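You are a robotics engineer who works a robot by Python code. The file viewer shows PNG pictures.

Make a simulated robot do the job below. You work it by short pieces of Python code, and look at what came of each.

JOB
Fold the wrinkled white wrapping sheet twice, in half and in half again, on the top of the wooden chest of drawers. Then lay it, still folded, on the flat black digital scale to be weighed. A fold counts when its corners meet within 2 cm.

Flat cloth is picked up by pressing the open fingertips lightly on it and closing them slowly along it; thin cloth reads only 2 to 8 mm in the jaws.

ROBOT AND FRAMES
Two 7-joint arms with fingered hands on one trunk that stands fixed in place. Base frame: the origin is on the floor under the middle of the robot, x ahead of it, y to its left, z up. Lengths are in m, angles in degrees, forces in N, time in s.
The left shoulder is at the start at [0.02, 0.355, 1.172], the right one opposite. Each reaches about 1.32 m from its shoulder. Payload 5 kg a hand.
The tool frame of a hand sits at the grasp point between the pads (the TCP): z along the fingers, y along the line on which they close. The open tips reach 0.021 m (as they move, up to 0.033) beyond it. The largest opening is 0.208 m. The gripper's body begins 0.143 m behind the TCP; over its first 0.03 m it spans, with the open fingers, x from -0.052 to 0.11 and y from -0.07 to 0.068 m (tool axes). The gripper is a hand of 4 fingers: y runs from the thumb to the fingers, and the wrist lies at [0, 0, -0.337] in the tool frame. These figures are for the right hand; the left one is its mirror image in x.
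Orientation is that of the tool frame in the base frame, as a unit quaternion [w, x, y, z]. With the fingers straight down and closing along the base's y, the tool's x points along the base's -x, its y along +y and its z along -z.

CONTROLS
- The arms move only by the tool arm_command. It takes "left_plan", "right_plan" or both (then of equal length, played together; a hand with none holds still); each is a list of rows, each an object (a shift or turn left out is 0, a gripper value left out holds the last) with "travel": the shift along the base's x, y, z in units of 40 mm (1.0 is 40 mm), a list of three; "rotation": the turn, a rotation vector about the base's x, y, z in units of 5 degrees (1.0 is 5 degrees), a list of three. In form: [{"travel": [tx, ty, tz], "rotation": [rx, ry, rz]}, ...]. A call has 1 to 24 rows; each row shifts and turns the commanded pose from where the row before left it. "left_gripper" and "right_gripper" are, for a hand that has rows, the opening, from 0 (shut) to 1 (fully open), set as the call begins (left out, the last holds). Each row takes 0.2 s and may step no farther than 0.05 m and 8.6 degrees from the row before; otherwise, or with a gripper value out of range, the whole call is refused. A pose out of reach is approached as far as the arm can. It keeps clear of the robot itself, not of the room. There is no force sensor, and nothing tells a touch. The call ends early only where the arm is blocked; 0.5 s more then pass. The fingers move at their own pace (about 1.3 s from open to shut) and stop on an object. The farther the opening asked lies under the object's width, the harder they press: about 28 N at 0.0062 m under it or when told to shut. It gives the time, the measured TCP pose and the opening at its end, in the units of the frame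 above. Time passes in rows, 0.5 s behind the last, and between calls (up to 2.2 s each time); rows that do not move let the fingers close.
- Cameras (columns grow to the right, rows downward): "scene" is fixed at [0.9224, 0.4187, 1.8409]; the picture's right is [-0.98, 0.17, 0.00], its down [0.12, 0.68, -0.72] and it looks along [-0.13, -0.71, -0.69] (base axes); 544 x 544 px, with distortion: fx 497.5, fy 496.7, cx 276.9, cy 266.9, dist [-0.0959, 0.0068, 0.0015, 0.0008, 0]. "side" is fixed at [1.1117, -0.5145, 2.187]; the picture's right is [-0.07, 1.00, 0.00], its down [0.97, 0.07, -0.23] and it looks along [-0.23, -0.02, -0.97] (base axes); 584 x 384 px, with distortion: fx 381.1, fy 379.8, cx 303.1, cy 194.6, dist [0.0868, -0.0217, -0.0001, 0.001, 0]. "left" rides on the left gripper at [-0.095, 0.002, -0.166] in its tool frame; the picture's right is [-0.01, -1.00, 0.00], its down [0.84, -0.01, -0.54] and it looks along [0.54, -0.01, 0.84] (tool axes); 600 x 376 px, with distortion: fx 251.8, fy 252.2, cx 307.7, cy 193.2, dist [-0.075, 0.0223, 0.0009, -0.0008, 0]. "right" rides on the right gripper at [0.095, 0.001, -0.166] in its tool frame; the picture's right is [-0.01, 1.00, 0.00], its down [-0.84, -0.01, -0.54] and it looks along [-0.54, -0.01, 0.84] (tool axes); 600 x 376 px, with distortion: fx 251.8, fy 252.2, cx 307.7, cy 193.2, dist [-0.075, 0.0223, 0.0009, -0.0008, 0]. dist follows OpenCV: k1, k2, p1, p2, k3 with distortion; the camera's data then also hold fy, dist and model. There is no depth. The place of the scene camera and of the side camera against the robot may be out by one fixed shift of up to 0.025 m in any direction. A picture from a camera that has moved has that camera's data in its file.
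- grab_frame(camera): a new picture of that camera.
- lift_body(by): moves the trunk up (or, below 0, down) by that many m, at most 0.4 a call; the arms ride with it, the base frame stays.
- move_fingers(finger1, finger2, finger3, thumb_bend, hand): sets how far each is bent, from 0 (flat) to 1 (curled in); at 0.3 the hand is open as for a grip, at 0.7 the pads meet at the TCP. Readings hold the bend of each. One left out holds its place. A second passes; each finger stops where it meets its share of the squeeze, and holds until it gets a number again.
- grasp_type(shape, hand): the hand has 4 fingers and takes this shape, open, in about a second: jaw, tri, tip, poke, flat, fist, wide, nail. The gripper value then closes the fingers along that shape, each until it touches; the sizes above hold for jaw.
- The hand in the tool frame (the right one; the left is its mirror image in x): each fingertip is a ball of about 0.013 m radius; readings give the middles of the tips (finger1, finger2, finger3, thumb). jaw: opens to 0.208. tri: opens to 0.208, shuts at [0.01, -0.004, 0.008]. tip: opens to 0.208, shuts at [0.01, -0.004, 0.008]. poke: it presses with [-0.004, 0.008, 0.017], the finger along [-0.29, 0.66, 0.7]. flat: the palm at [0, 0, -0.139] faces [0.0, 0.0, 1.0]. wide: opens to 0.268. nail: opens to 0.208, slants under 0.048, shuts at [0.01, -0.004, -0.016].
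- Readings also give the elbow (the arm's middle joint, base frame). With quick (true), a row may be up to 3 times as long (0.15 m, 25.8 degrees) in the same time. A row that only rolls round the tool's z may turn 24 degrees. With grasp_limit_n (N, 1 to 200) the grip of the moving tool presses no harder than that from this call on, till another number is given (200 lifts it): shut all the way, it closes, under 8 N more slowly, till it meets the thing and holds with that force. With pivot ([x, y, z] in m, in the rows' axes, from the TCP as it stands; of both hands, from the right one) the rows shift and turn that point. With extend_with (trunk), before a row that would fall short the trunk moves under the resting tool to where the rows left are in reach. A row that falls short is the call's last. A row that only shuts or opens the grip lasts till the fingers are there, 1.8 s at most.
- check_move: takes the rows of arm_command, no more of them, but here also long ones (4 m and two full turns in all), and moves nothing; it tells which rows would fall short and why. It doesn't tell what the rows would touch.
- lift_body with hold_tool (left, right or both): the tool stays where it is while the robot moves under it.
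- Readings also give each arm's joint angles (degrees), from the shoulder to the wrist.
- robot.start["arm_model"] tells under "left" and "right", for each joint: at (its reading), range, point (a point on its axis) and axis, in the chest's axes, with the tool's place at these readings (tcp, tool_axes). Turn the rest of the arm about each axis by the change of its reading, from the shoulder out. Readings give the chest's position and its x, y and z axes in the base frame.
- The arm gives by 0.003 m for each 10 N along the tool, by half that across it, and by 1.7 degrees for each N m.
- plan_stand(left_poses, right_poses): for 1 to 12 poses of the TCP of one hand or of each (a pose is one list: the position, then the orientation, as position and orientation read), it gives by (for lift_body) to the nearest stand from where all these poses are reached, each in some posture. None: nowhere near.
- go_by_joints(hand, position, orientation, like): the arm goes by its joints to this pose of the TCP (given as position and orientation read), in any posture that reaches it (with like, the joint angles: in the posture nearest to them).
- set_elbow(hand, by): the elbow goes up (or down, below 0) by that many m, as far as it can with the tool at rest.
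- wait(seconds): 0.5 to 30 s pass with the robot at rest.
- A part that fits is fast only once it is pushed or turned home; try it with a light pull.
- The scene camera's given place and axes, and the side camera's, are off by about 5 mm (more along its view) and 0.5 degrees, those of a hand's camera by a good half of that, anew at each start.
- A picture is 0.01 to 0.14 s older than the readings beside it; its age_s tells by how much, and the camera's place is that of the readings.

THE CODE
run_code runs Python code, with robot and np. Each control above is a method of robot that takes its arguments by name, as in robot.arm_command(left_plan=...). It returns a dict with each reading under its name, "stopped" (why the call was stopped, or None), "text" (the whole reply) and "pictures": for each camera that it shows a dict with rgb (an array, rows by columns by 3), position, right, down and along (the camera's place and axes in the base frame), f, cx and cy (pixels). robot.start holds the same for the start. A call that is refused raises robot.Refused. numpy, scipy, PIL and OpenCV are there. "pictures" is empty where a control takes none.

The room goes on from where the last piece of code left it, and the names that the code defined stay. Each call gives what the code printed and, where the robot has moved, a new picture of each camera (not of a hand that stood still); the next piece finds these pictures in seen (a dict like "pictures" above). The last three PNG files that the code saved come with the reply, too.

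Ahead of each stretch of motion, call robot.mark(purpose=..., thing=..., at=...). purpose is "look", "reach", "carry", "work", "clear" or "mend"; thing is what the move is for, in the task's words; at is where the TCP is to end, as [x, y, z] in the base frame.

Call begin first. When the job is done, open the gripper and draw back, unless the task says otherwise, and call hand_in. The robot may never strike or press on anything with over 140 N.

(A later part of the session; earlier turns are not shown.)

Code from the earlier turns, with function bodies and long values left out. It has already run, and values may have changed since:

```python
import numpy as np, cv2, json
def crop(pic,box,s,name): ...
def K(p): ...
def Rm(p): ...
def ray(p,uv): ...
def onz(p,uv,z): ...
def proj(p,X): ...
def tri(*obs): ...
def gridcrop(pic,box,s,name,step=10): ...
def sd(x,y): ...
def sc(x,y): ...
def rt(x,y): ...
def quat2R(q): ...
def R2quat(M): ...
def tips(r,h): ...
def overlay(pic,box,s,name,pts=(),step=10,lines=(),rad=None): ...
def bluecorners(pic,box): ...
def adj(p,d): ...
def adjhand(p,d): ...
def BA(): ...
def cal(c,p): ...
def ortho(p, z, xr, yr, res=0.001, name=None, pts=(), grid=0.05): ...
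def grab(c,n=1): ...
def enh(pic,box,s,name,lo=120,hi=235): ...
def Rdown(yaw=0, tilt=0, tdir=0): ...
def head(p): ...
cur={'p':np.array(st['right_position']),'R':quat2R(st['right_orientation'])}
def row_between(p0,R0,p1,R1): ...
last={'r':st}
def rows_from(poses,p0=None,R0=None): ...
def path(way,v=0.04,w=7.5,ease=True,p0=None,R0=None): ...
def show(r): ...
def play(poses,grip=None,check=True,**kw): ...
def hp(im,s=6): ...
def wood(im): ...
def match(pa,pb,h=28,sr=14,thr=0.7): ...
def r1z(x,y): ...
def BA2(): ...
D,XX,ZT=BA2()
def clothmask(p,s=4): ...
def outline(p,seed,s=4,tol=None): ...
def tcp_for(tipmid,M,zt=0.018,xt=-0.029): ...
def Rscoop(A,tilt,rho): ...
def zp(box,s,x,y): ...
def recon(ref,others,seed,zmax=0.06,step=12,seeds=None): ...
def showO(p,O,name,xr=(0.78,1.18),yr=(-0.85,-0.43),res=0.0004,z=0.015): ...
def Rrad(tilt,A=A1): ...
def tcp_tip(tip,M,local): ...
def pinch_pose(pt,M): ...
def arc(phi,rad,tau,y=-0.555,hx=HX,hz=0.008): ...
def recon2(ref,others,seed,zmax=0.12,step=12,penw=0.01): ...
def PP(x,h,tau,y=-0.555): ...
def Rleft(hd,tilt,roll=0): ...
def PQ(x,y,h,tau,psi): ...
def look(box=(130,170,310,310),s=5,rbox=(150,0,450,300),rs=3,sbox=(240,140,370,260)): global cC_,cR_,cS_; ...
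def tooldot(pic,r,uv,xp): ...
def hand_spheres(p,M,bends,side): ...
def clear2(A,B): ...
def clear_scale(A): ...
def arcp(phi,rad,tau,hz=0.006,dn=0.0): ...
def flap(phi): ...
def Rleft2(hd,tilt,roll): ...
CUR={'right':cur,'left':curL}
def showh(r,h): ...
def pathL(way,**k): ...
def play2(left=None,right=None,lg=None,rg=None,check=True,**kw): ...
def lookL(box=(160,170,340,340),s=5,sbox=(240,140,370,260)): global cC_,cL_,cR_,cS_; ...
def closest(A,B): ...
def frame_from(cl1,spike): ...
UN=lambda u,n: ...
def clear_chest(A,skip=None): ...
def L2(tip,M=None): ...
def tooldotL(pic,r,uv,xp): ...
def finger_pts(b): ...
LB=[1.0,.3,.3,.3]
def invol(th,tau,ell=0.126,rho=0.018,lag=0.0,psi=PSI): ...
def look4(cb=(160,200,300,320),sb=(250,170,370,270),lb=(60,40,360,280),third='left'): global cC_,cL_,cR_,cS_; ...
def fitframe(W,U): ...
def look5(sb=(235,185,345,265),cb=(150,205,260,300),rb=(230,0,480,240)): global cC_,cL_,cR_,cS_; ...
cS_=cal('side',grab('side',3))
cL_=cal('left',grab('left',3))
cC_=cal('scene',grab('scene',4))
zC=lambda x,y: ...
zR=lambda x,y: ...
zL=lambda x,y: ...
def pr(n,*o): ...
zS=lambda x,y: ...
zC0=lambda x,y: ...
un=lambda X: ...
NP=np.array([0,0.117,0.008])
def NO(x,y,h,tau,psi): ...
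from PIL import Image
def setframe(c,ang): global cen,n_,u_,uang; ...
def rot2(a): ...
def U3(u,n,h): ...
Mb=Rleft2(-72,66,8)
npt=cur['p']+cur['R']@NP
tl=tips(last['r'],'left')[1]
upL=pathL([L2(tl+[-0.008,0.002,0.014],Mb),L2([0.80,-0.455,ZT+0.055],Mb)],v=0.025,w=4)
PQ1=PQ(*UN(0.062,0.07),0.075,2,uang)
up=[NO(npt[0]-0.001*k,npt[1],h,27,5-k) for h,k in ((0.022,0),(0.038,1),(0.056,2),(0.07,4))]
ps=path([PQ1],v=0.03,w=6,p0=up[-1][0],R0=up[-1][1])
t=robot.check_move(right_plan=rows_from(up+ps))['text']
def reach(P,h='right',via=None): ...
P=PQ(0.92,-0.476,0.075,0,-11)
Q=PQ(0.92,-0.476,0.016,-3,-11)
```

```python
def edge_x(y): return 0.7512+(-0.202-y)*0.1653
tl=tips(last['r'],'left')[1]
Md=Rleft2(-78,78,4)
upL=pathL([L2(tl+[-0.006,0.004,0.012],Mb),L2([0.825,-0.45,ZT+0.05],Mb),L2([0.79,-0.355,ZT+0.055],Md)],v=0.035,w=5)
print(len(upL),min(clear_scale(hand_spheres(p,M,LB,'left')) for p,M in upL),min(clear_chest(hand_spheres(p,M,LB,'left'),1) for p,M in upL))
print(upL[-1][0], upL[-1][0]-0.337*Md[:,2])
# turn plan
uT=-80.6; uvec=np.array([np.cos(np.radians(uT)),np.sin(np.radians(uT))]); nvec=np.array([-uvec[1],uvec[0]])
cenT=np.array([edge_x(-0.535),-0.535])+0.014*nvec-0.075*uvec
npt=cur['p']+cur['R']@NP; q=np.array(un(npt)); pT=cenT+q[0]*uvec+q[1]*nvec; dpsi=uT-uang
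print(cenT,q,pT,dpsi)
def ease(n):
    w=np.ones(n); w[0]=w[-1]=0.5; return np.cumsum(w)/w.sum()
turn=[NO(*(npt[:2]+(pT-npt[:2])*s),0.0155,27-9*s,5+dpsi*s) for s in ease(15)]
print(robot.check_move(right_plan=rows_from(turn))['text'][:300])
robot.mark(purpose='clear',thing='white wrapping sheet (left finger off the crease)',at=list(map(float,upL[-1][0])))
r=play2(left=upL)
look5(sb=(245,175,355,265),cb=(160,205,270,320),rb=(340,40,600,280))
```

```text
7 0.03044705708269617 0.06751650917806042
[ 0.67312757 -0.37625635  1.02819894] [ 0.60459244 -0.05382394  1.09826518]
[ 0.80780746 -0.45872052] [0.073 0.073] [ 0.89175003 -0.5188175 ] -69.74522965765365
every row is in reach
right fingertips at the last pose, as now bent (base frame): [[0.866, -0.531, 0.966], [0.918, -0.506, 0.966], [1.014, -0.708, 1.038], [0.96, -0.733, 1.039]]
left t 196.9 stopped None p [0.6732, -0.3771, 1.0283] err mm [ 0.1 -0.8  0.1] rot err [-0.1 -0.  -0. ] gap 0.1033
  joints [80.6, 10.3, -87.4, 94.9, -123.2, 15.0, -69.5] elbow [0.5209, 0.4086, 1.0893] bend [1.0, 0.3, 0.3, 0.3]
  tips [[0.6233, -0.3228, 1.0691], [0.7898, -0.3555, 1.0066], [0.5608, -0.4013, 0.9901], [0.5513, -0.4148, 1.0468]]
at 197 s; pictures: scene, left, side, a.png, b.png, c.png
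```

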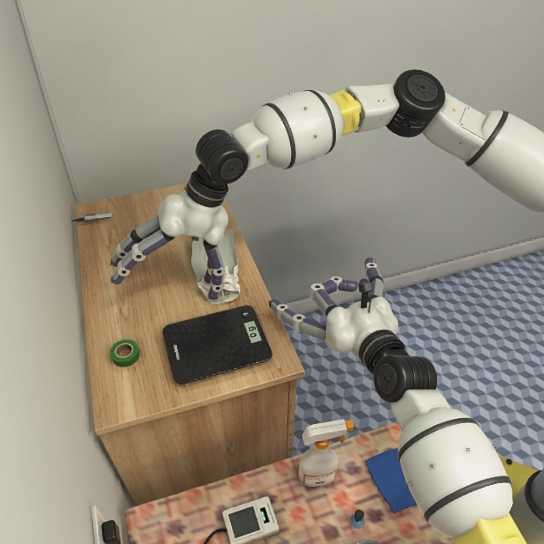

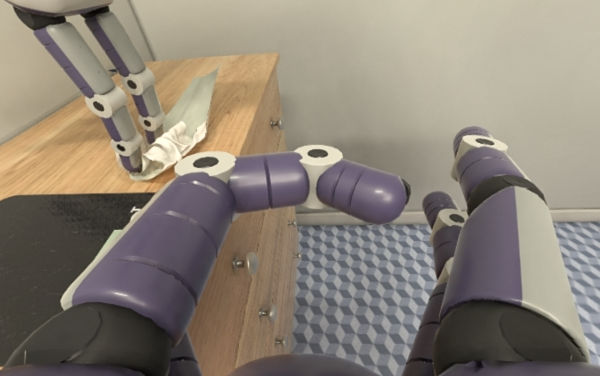

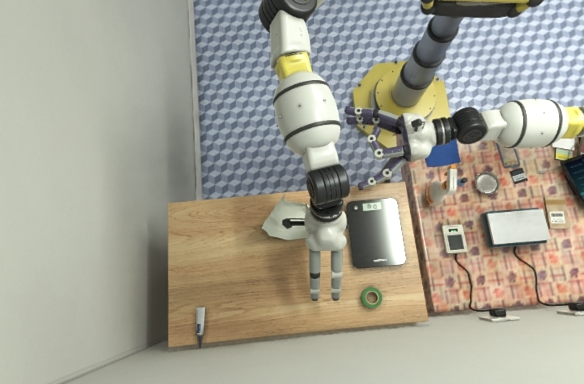

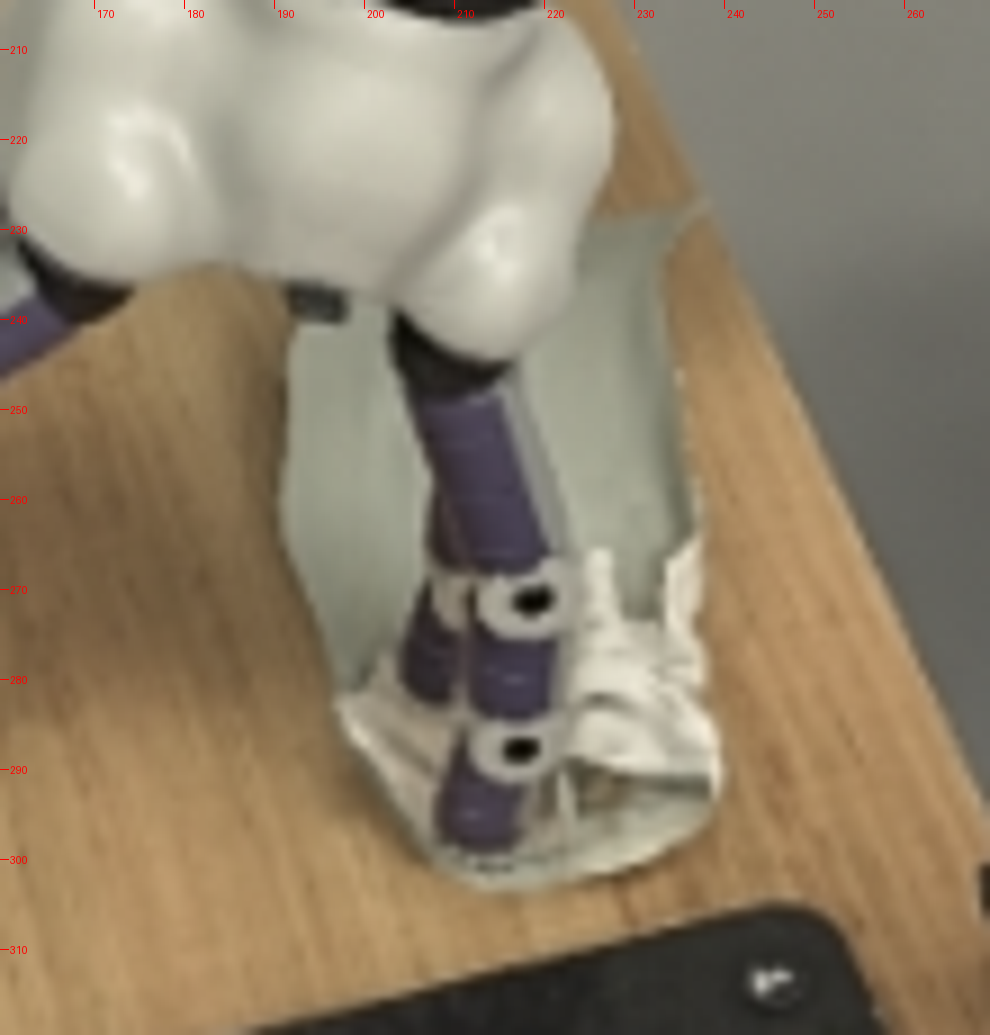

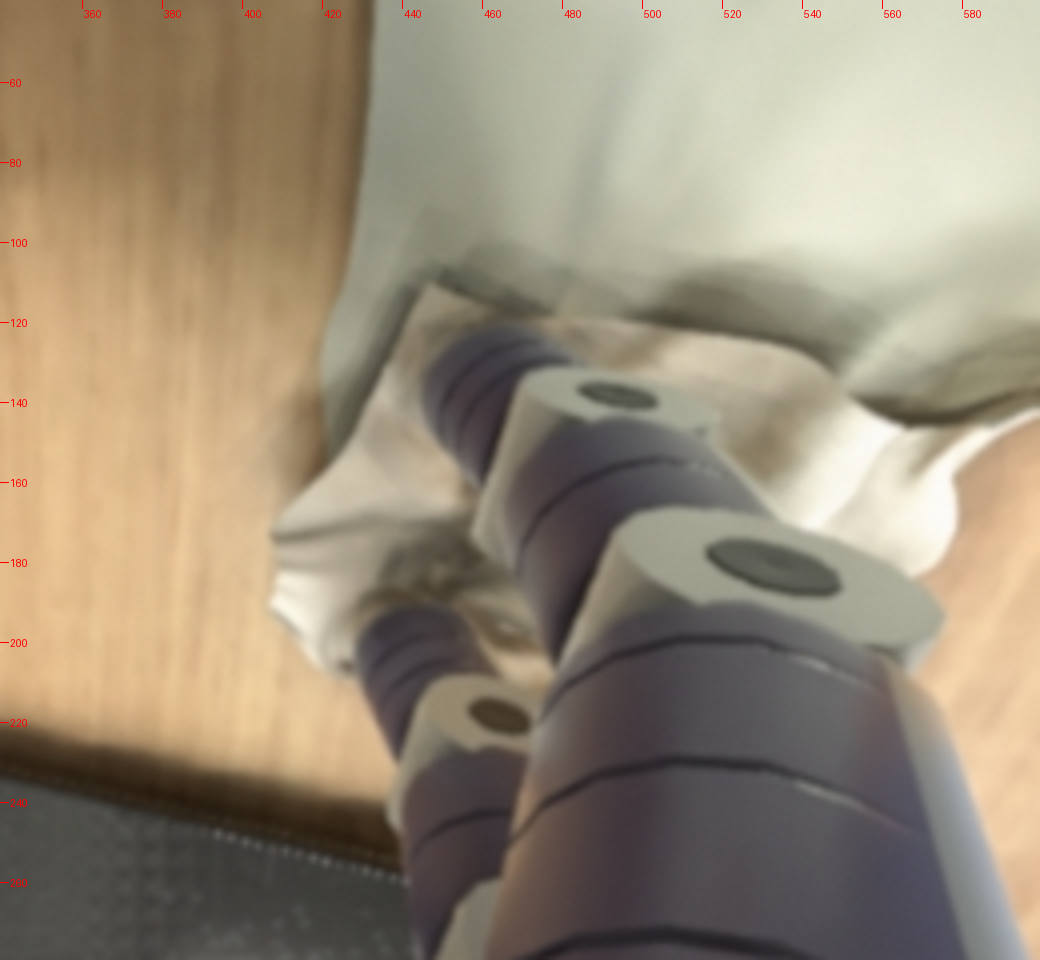

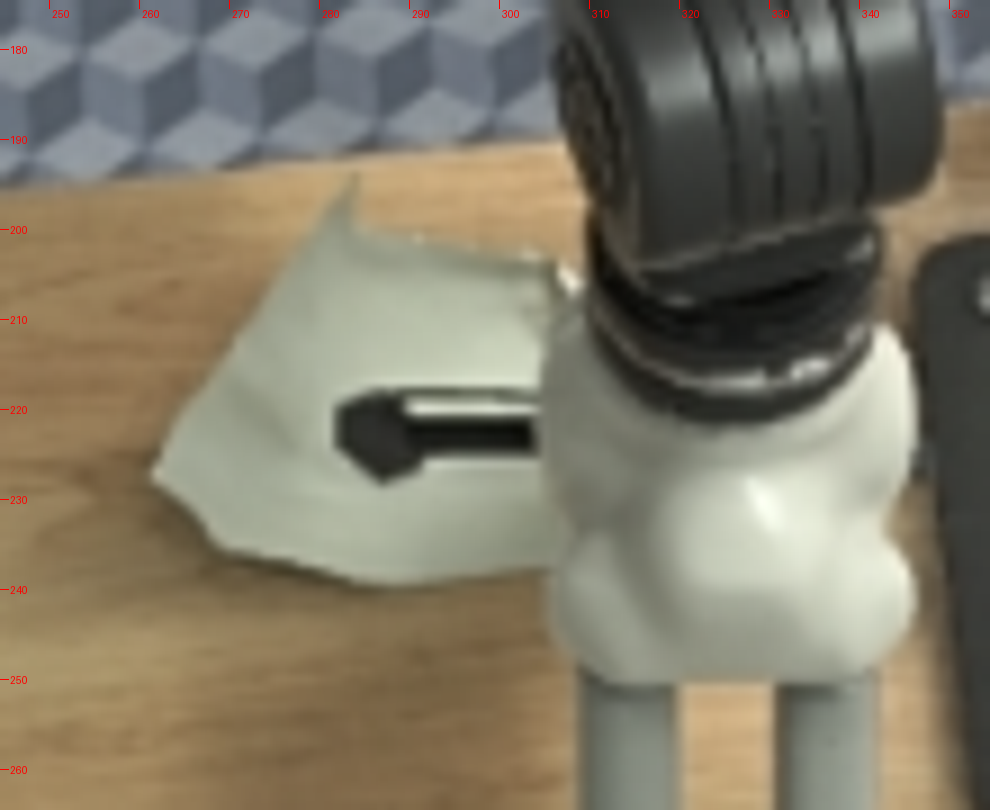

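```python
overlay(cL_,(110,60,230,190),8,'c.png',(),10)
lb=(110,60); cb=(160,205); sb=(245,175)
X=pr('spike',(cC_,zp(cb,9,712,198)),(cS_,zp(sb,9,357,172)));print(un(X))
X=np.ravel(onz(cS_,zp(sb,9,150,475),ZT+0.005));print('cl1',X,un(X))
X=np.ravel(onz(cS_,zp(sb,9,220,545),ZT+0.005));print('A',X,un(X))
X=np.ravel(onz(cS_,zp(sb,9,390,585),ZT+0.005));print('B',X,un(X))
```

```text
spike [ 0.844 -0.598  1.047] h 96 [[-0.4, 0.1], [-0.0, -0.3]]
(0.011, -0.064)
cl1 [ 0.94270936 -0.67045667  0.95622162] (0.121, -0.116)
A [ 0.96651937 -0.64269074  0.95622162] (0.14, -0.084)
B [ 0.97681709 -0.57998344  0.95622162] (0.138, -0.021)
at 197 s; pictures: c.png
```

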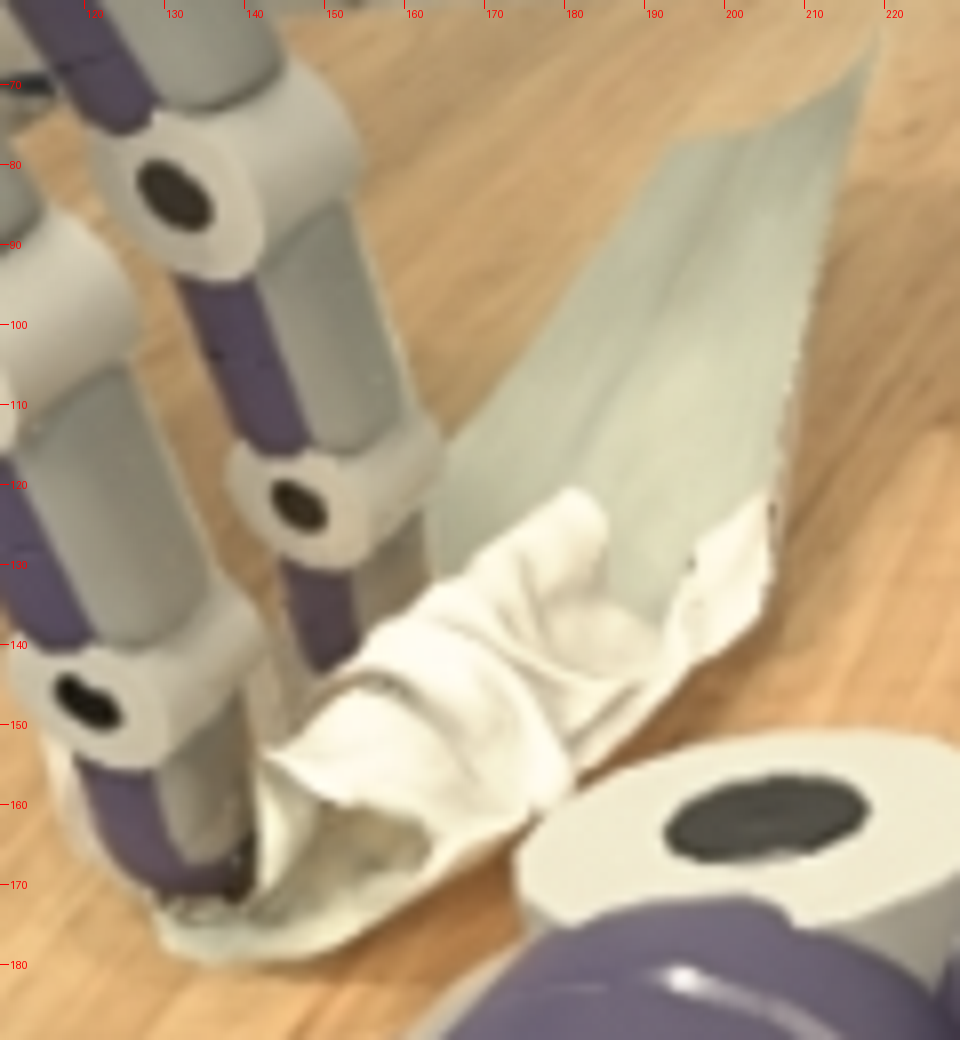

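```python
ss=ease(15)
turn=[NO(*(npt[:2]+(pT-npt[:2])*np.interp(s,[0,.5,1],[0,.68,1])),0.0155,27-9*s,5+dpsi*s) for s in ss]
print(robot.check_move(right_plan=rows_from(turn))['text'][:100])
robot.mark(purpose='work',thing='white wrapping sheet (turn it for the second fold)',at=list(map(float,turn[-1][0])))
T0=tips(last['r'],'right') if 'right_position' in last['r'] else None
r=play2(right=turn[:7])
look5(sb=(245,165,355,265),cb=(170,205,280,320),rb=(340,40,600,280))
```

```text
every row is in reach
right fingertips at the last pose, as now bent (base frame): [[0.866, -0.531, 
right t 199.2 stopped None p [0.9989, -0.5502, 1.0201] err mm [-0.4  0.9  0.6] rot err [ 0.1 -0.1  0. ] gap 0.2077
  joints [-63.4, 146.9, 54.7, 59.6, -78.2, 69.6, 49.6] elbow [0.4262, -0.6066, 1.3519] bend [0.3, 0.3, 0.3, 0.3]
  tips [[0.8932, -0.528, 0.9671], [0.9192, -0.4764, 0.9672], [1.1109, -0.5761, 1.0572], [1.0837, -0.6283, 1.0584]]
at 199 s; pictures: scene, right, side, a.png, b.png, c.png
```

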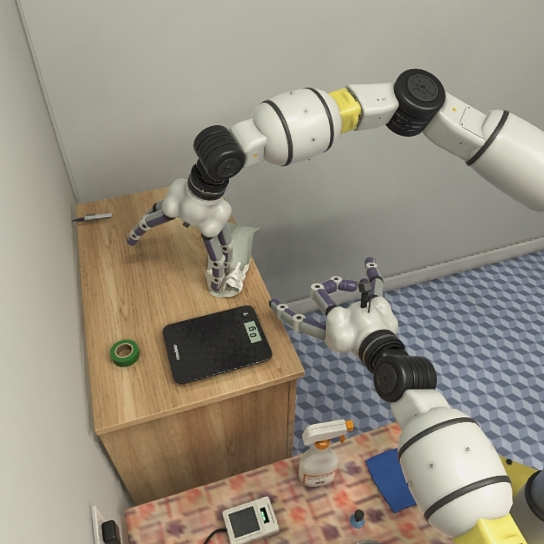

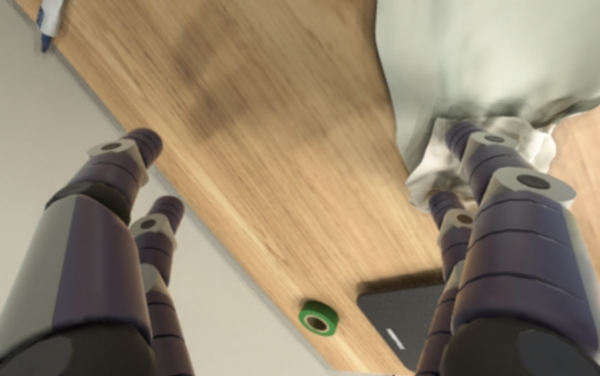

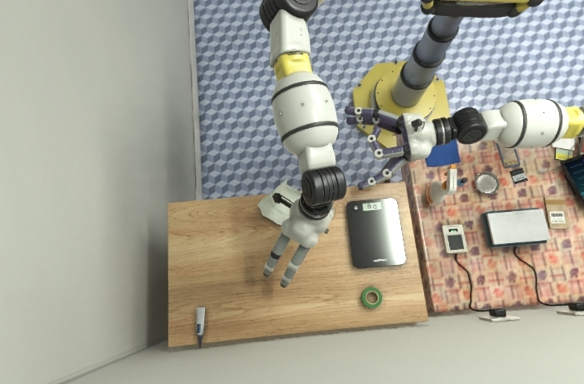

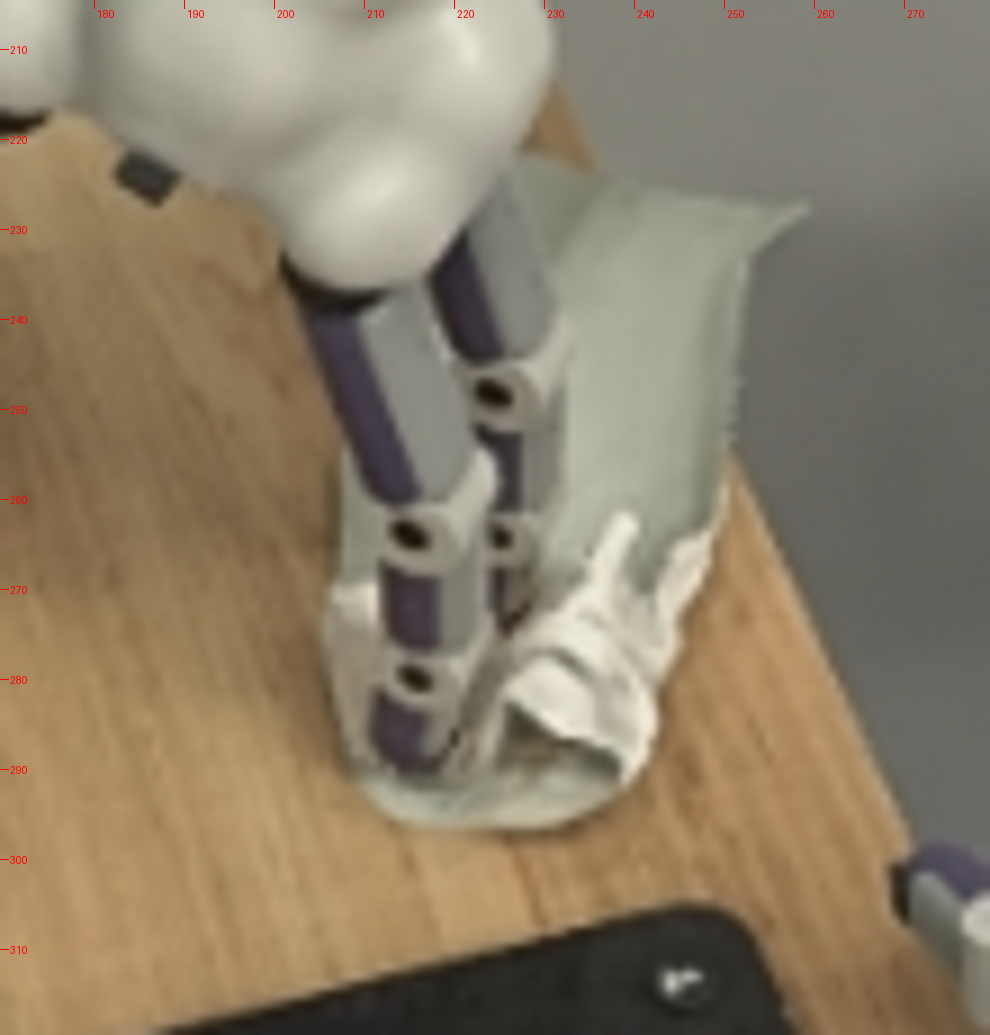

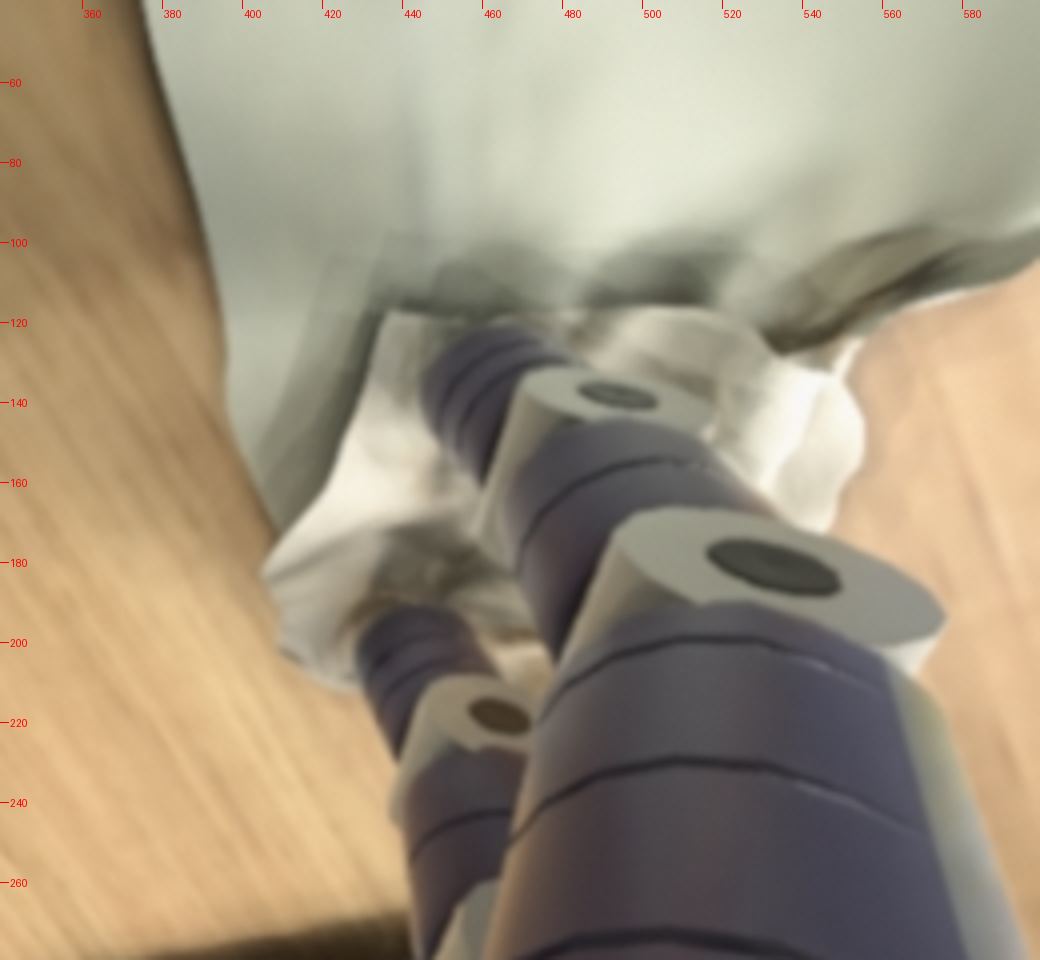

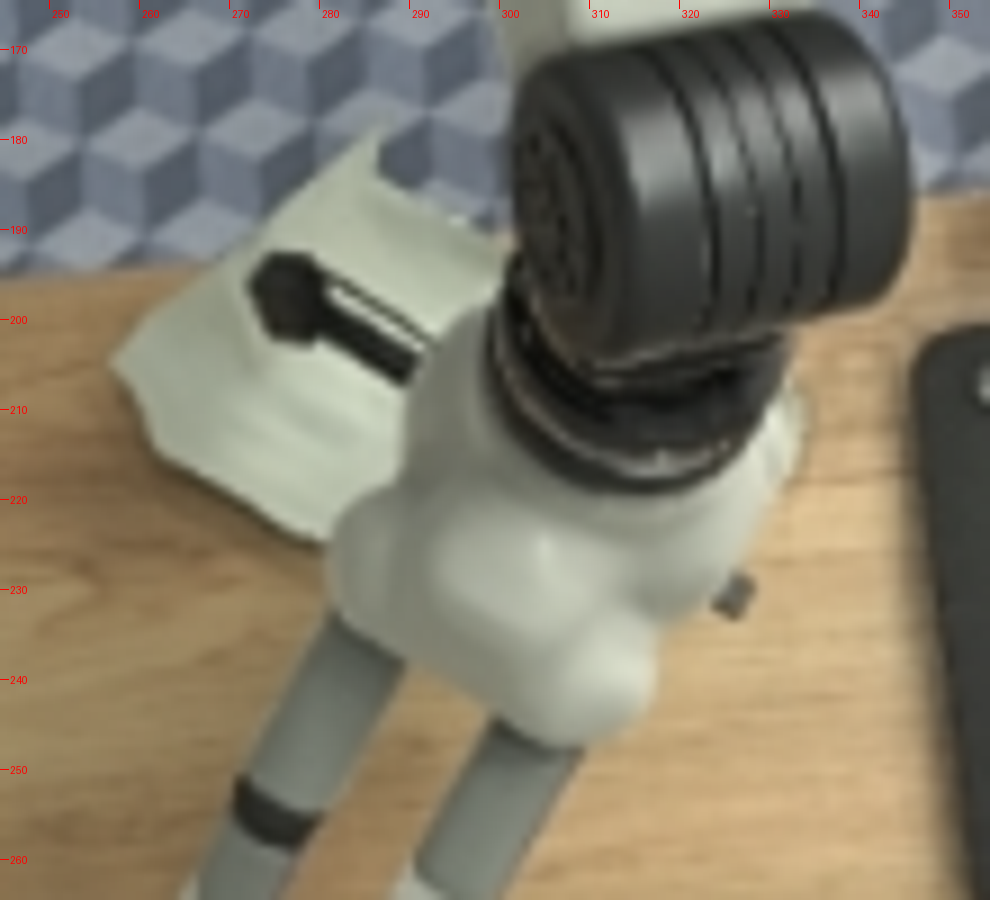

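```python
turn2=[NO(*(npt[:2]+(pT-npt[:2])*np.interp(s,[0,.5,1],[0,.68,1])),0.019,27-9*s,5+dpsi*s) for s in np.r_[ss[6]+0.01,ss[7:]]]
r=play2(right=turn2)
look5(sb=(245,145,355,245),cb=(190,195,310,310),rb=(340,40,600,280))
Image.fromarray(np.asarray(cL_['rgb']).astype(np.uint8)).crop((60,20,360,220)).resize((1200,800),Image.BICUBIC).save('c.png')
```

```text
right t 201.6 stopped None p [0.9382, -0.6157, 1.0155] err mm [0.  1.5 1.5] rot err [ 0.  -0.4  0.2] gap 0.2077
  joints [-64.8, 146.3, 56.3, 55.6, -80.1, 83.6, 81.0] elbow [0.4292, -0.6115, 1.3425] bend [0.3, 0.3, 0.3, 0.3]
  tips [[0.8658, -0.5304, 0.9711], [0.9177, -0.505, 0.9716], [1.0129, -0.7065, 1.0434], [0.9597, -0.7318, 1.0442]]
at 202 s; pictures: scene, right, side, a.png, b.png, c.png
```

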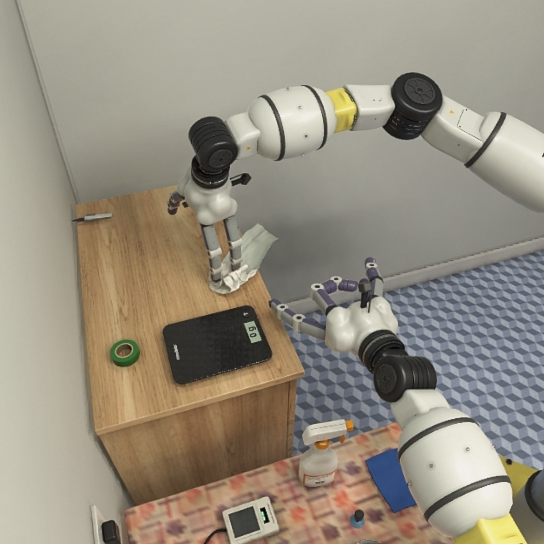

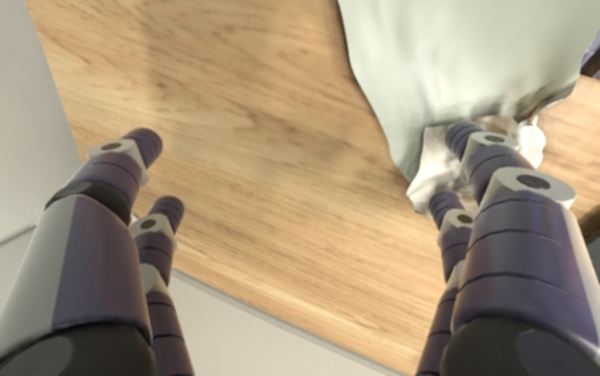

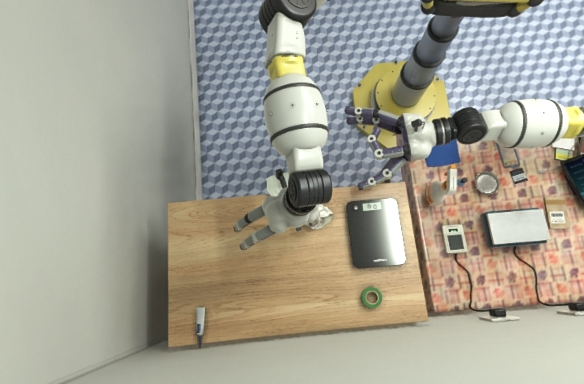

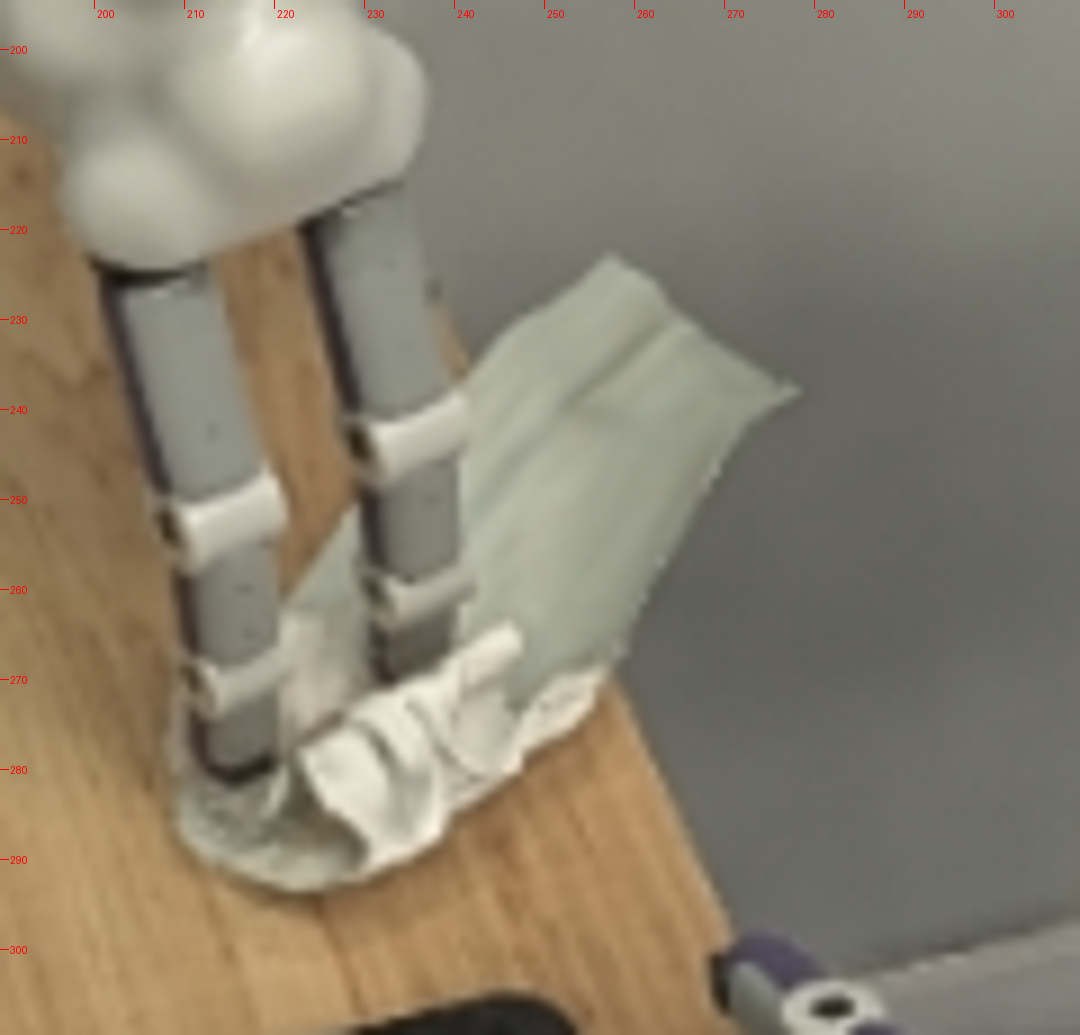

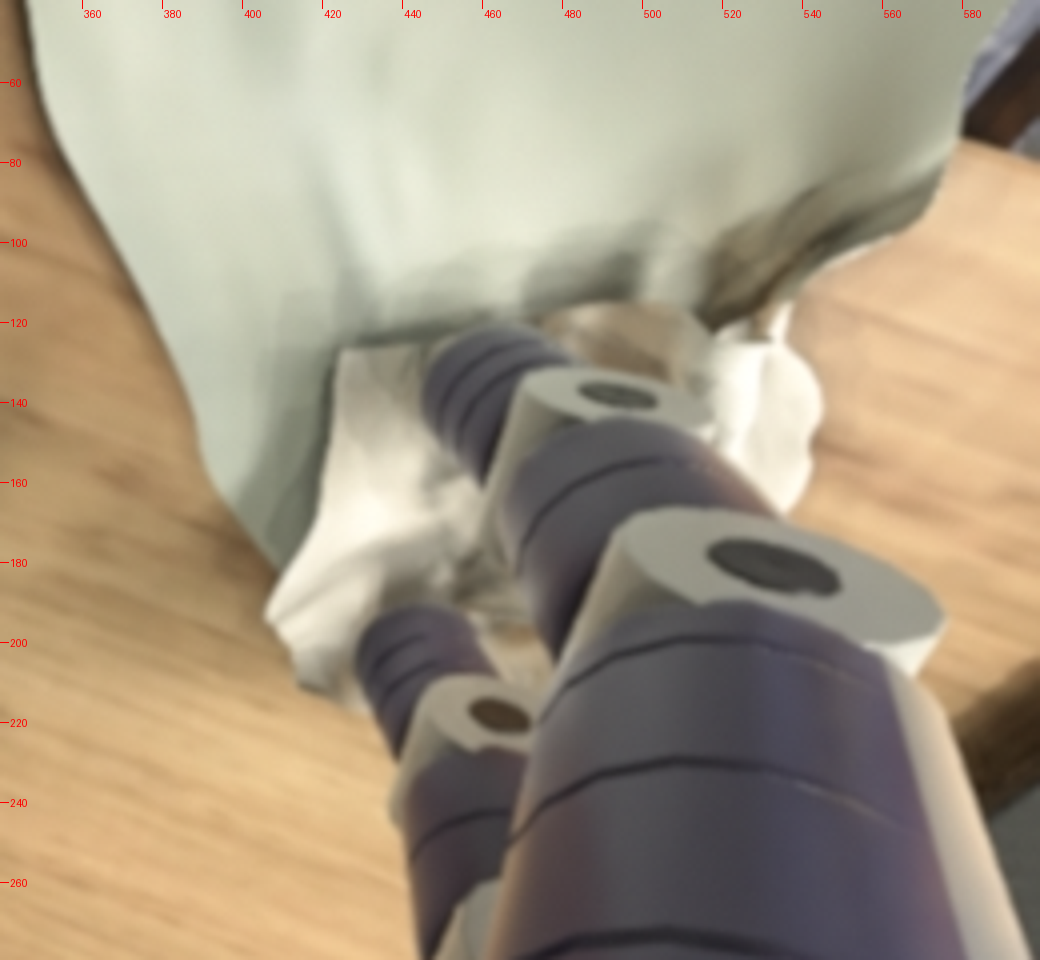

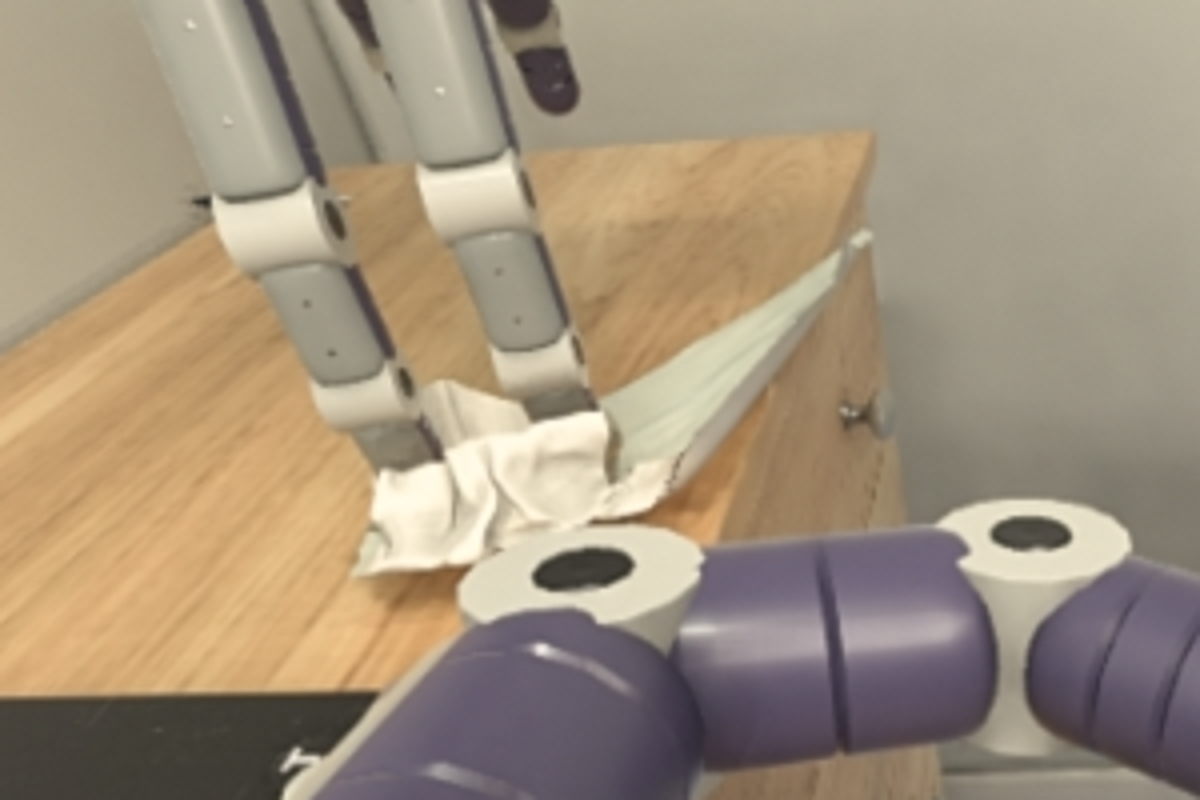

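```python
npt=cur['p']+cur['R']@NP; psi=5+dpsi
up=[NO(npt[0],npt[1],h,18,psi+k) for h,k in ((0.026,0),(0.042,1),(0.06,2),(0.074,4))]
PQ1=PQ(0.882,-0.505,0.085,0,-57)
ps=path([PQ1],v=0.025,w=5,p0=up[-1][0],R0=up[-1][1])
t=robot.check_move(right_plan=rows_from(up+ps))['text']; print(len(ps),t[:200])
if t.startswith('every'):
    robot.mark(purpose='work',thing='white wrapping sheet (shift the fingers to smooth the flap)',at=list(map(float,PQ1[0])))
    r=play2(right=up)
    look5(sb=(245,145,355,245),cb=(190,195,310,310),rb=(300,20,600,280))
    Image.fromarray(np.asarray(cL_['rgb']).astype(np.uint8)).crop((100,40,300,200)).resize((1200,960),Image.BICUBIC).save('c.png')
```

```text
7 every row is in reach
right fingertips at the last pose, as now bent (base frame): [[0.794, -0.422, 1.036], [0.843, -0.391, 1.036], [0.97, -0.587, 1.035], [0.921, -0.619, 1.036]]
right t 203.0 stopped None p [0.9441, -0.6127, 1.0696] err mm [-0.8  1.   0.6] rot err [ 0.2 -0.   0.1] gap 0.2077
  joints [-65.4, 146.8, 64.6, 51.3, -84.5, 89.3, 74.5] elbow [0.4292, -0.6039, 1.3406] bend [0.3, 0.3, 0.3, 0.3]
  tips [[0.8658, -0.5324, 1.0259], [0.9159, -0.5035, 1.0261], [1.0249, -0.6983, 1.0968], [0.9736, -0.7271, 1.0979]]
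at 203 s; pictures: scene, right, side, a.png, b.png, c.png
```

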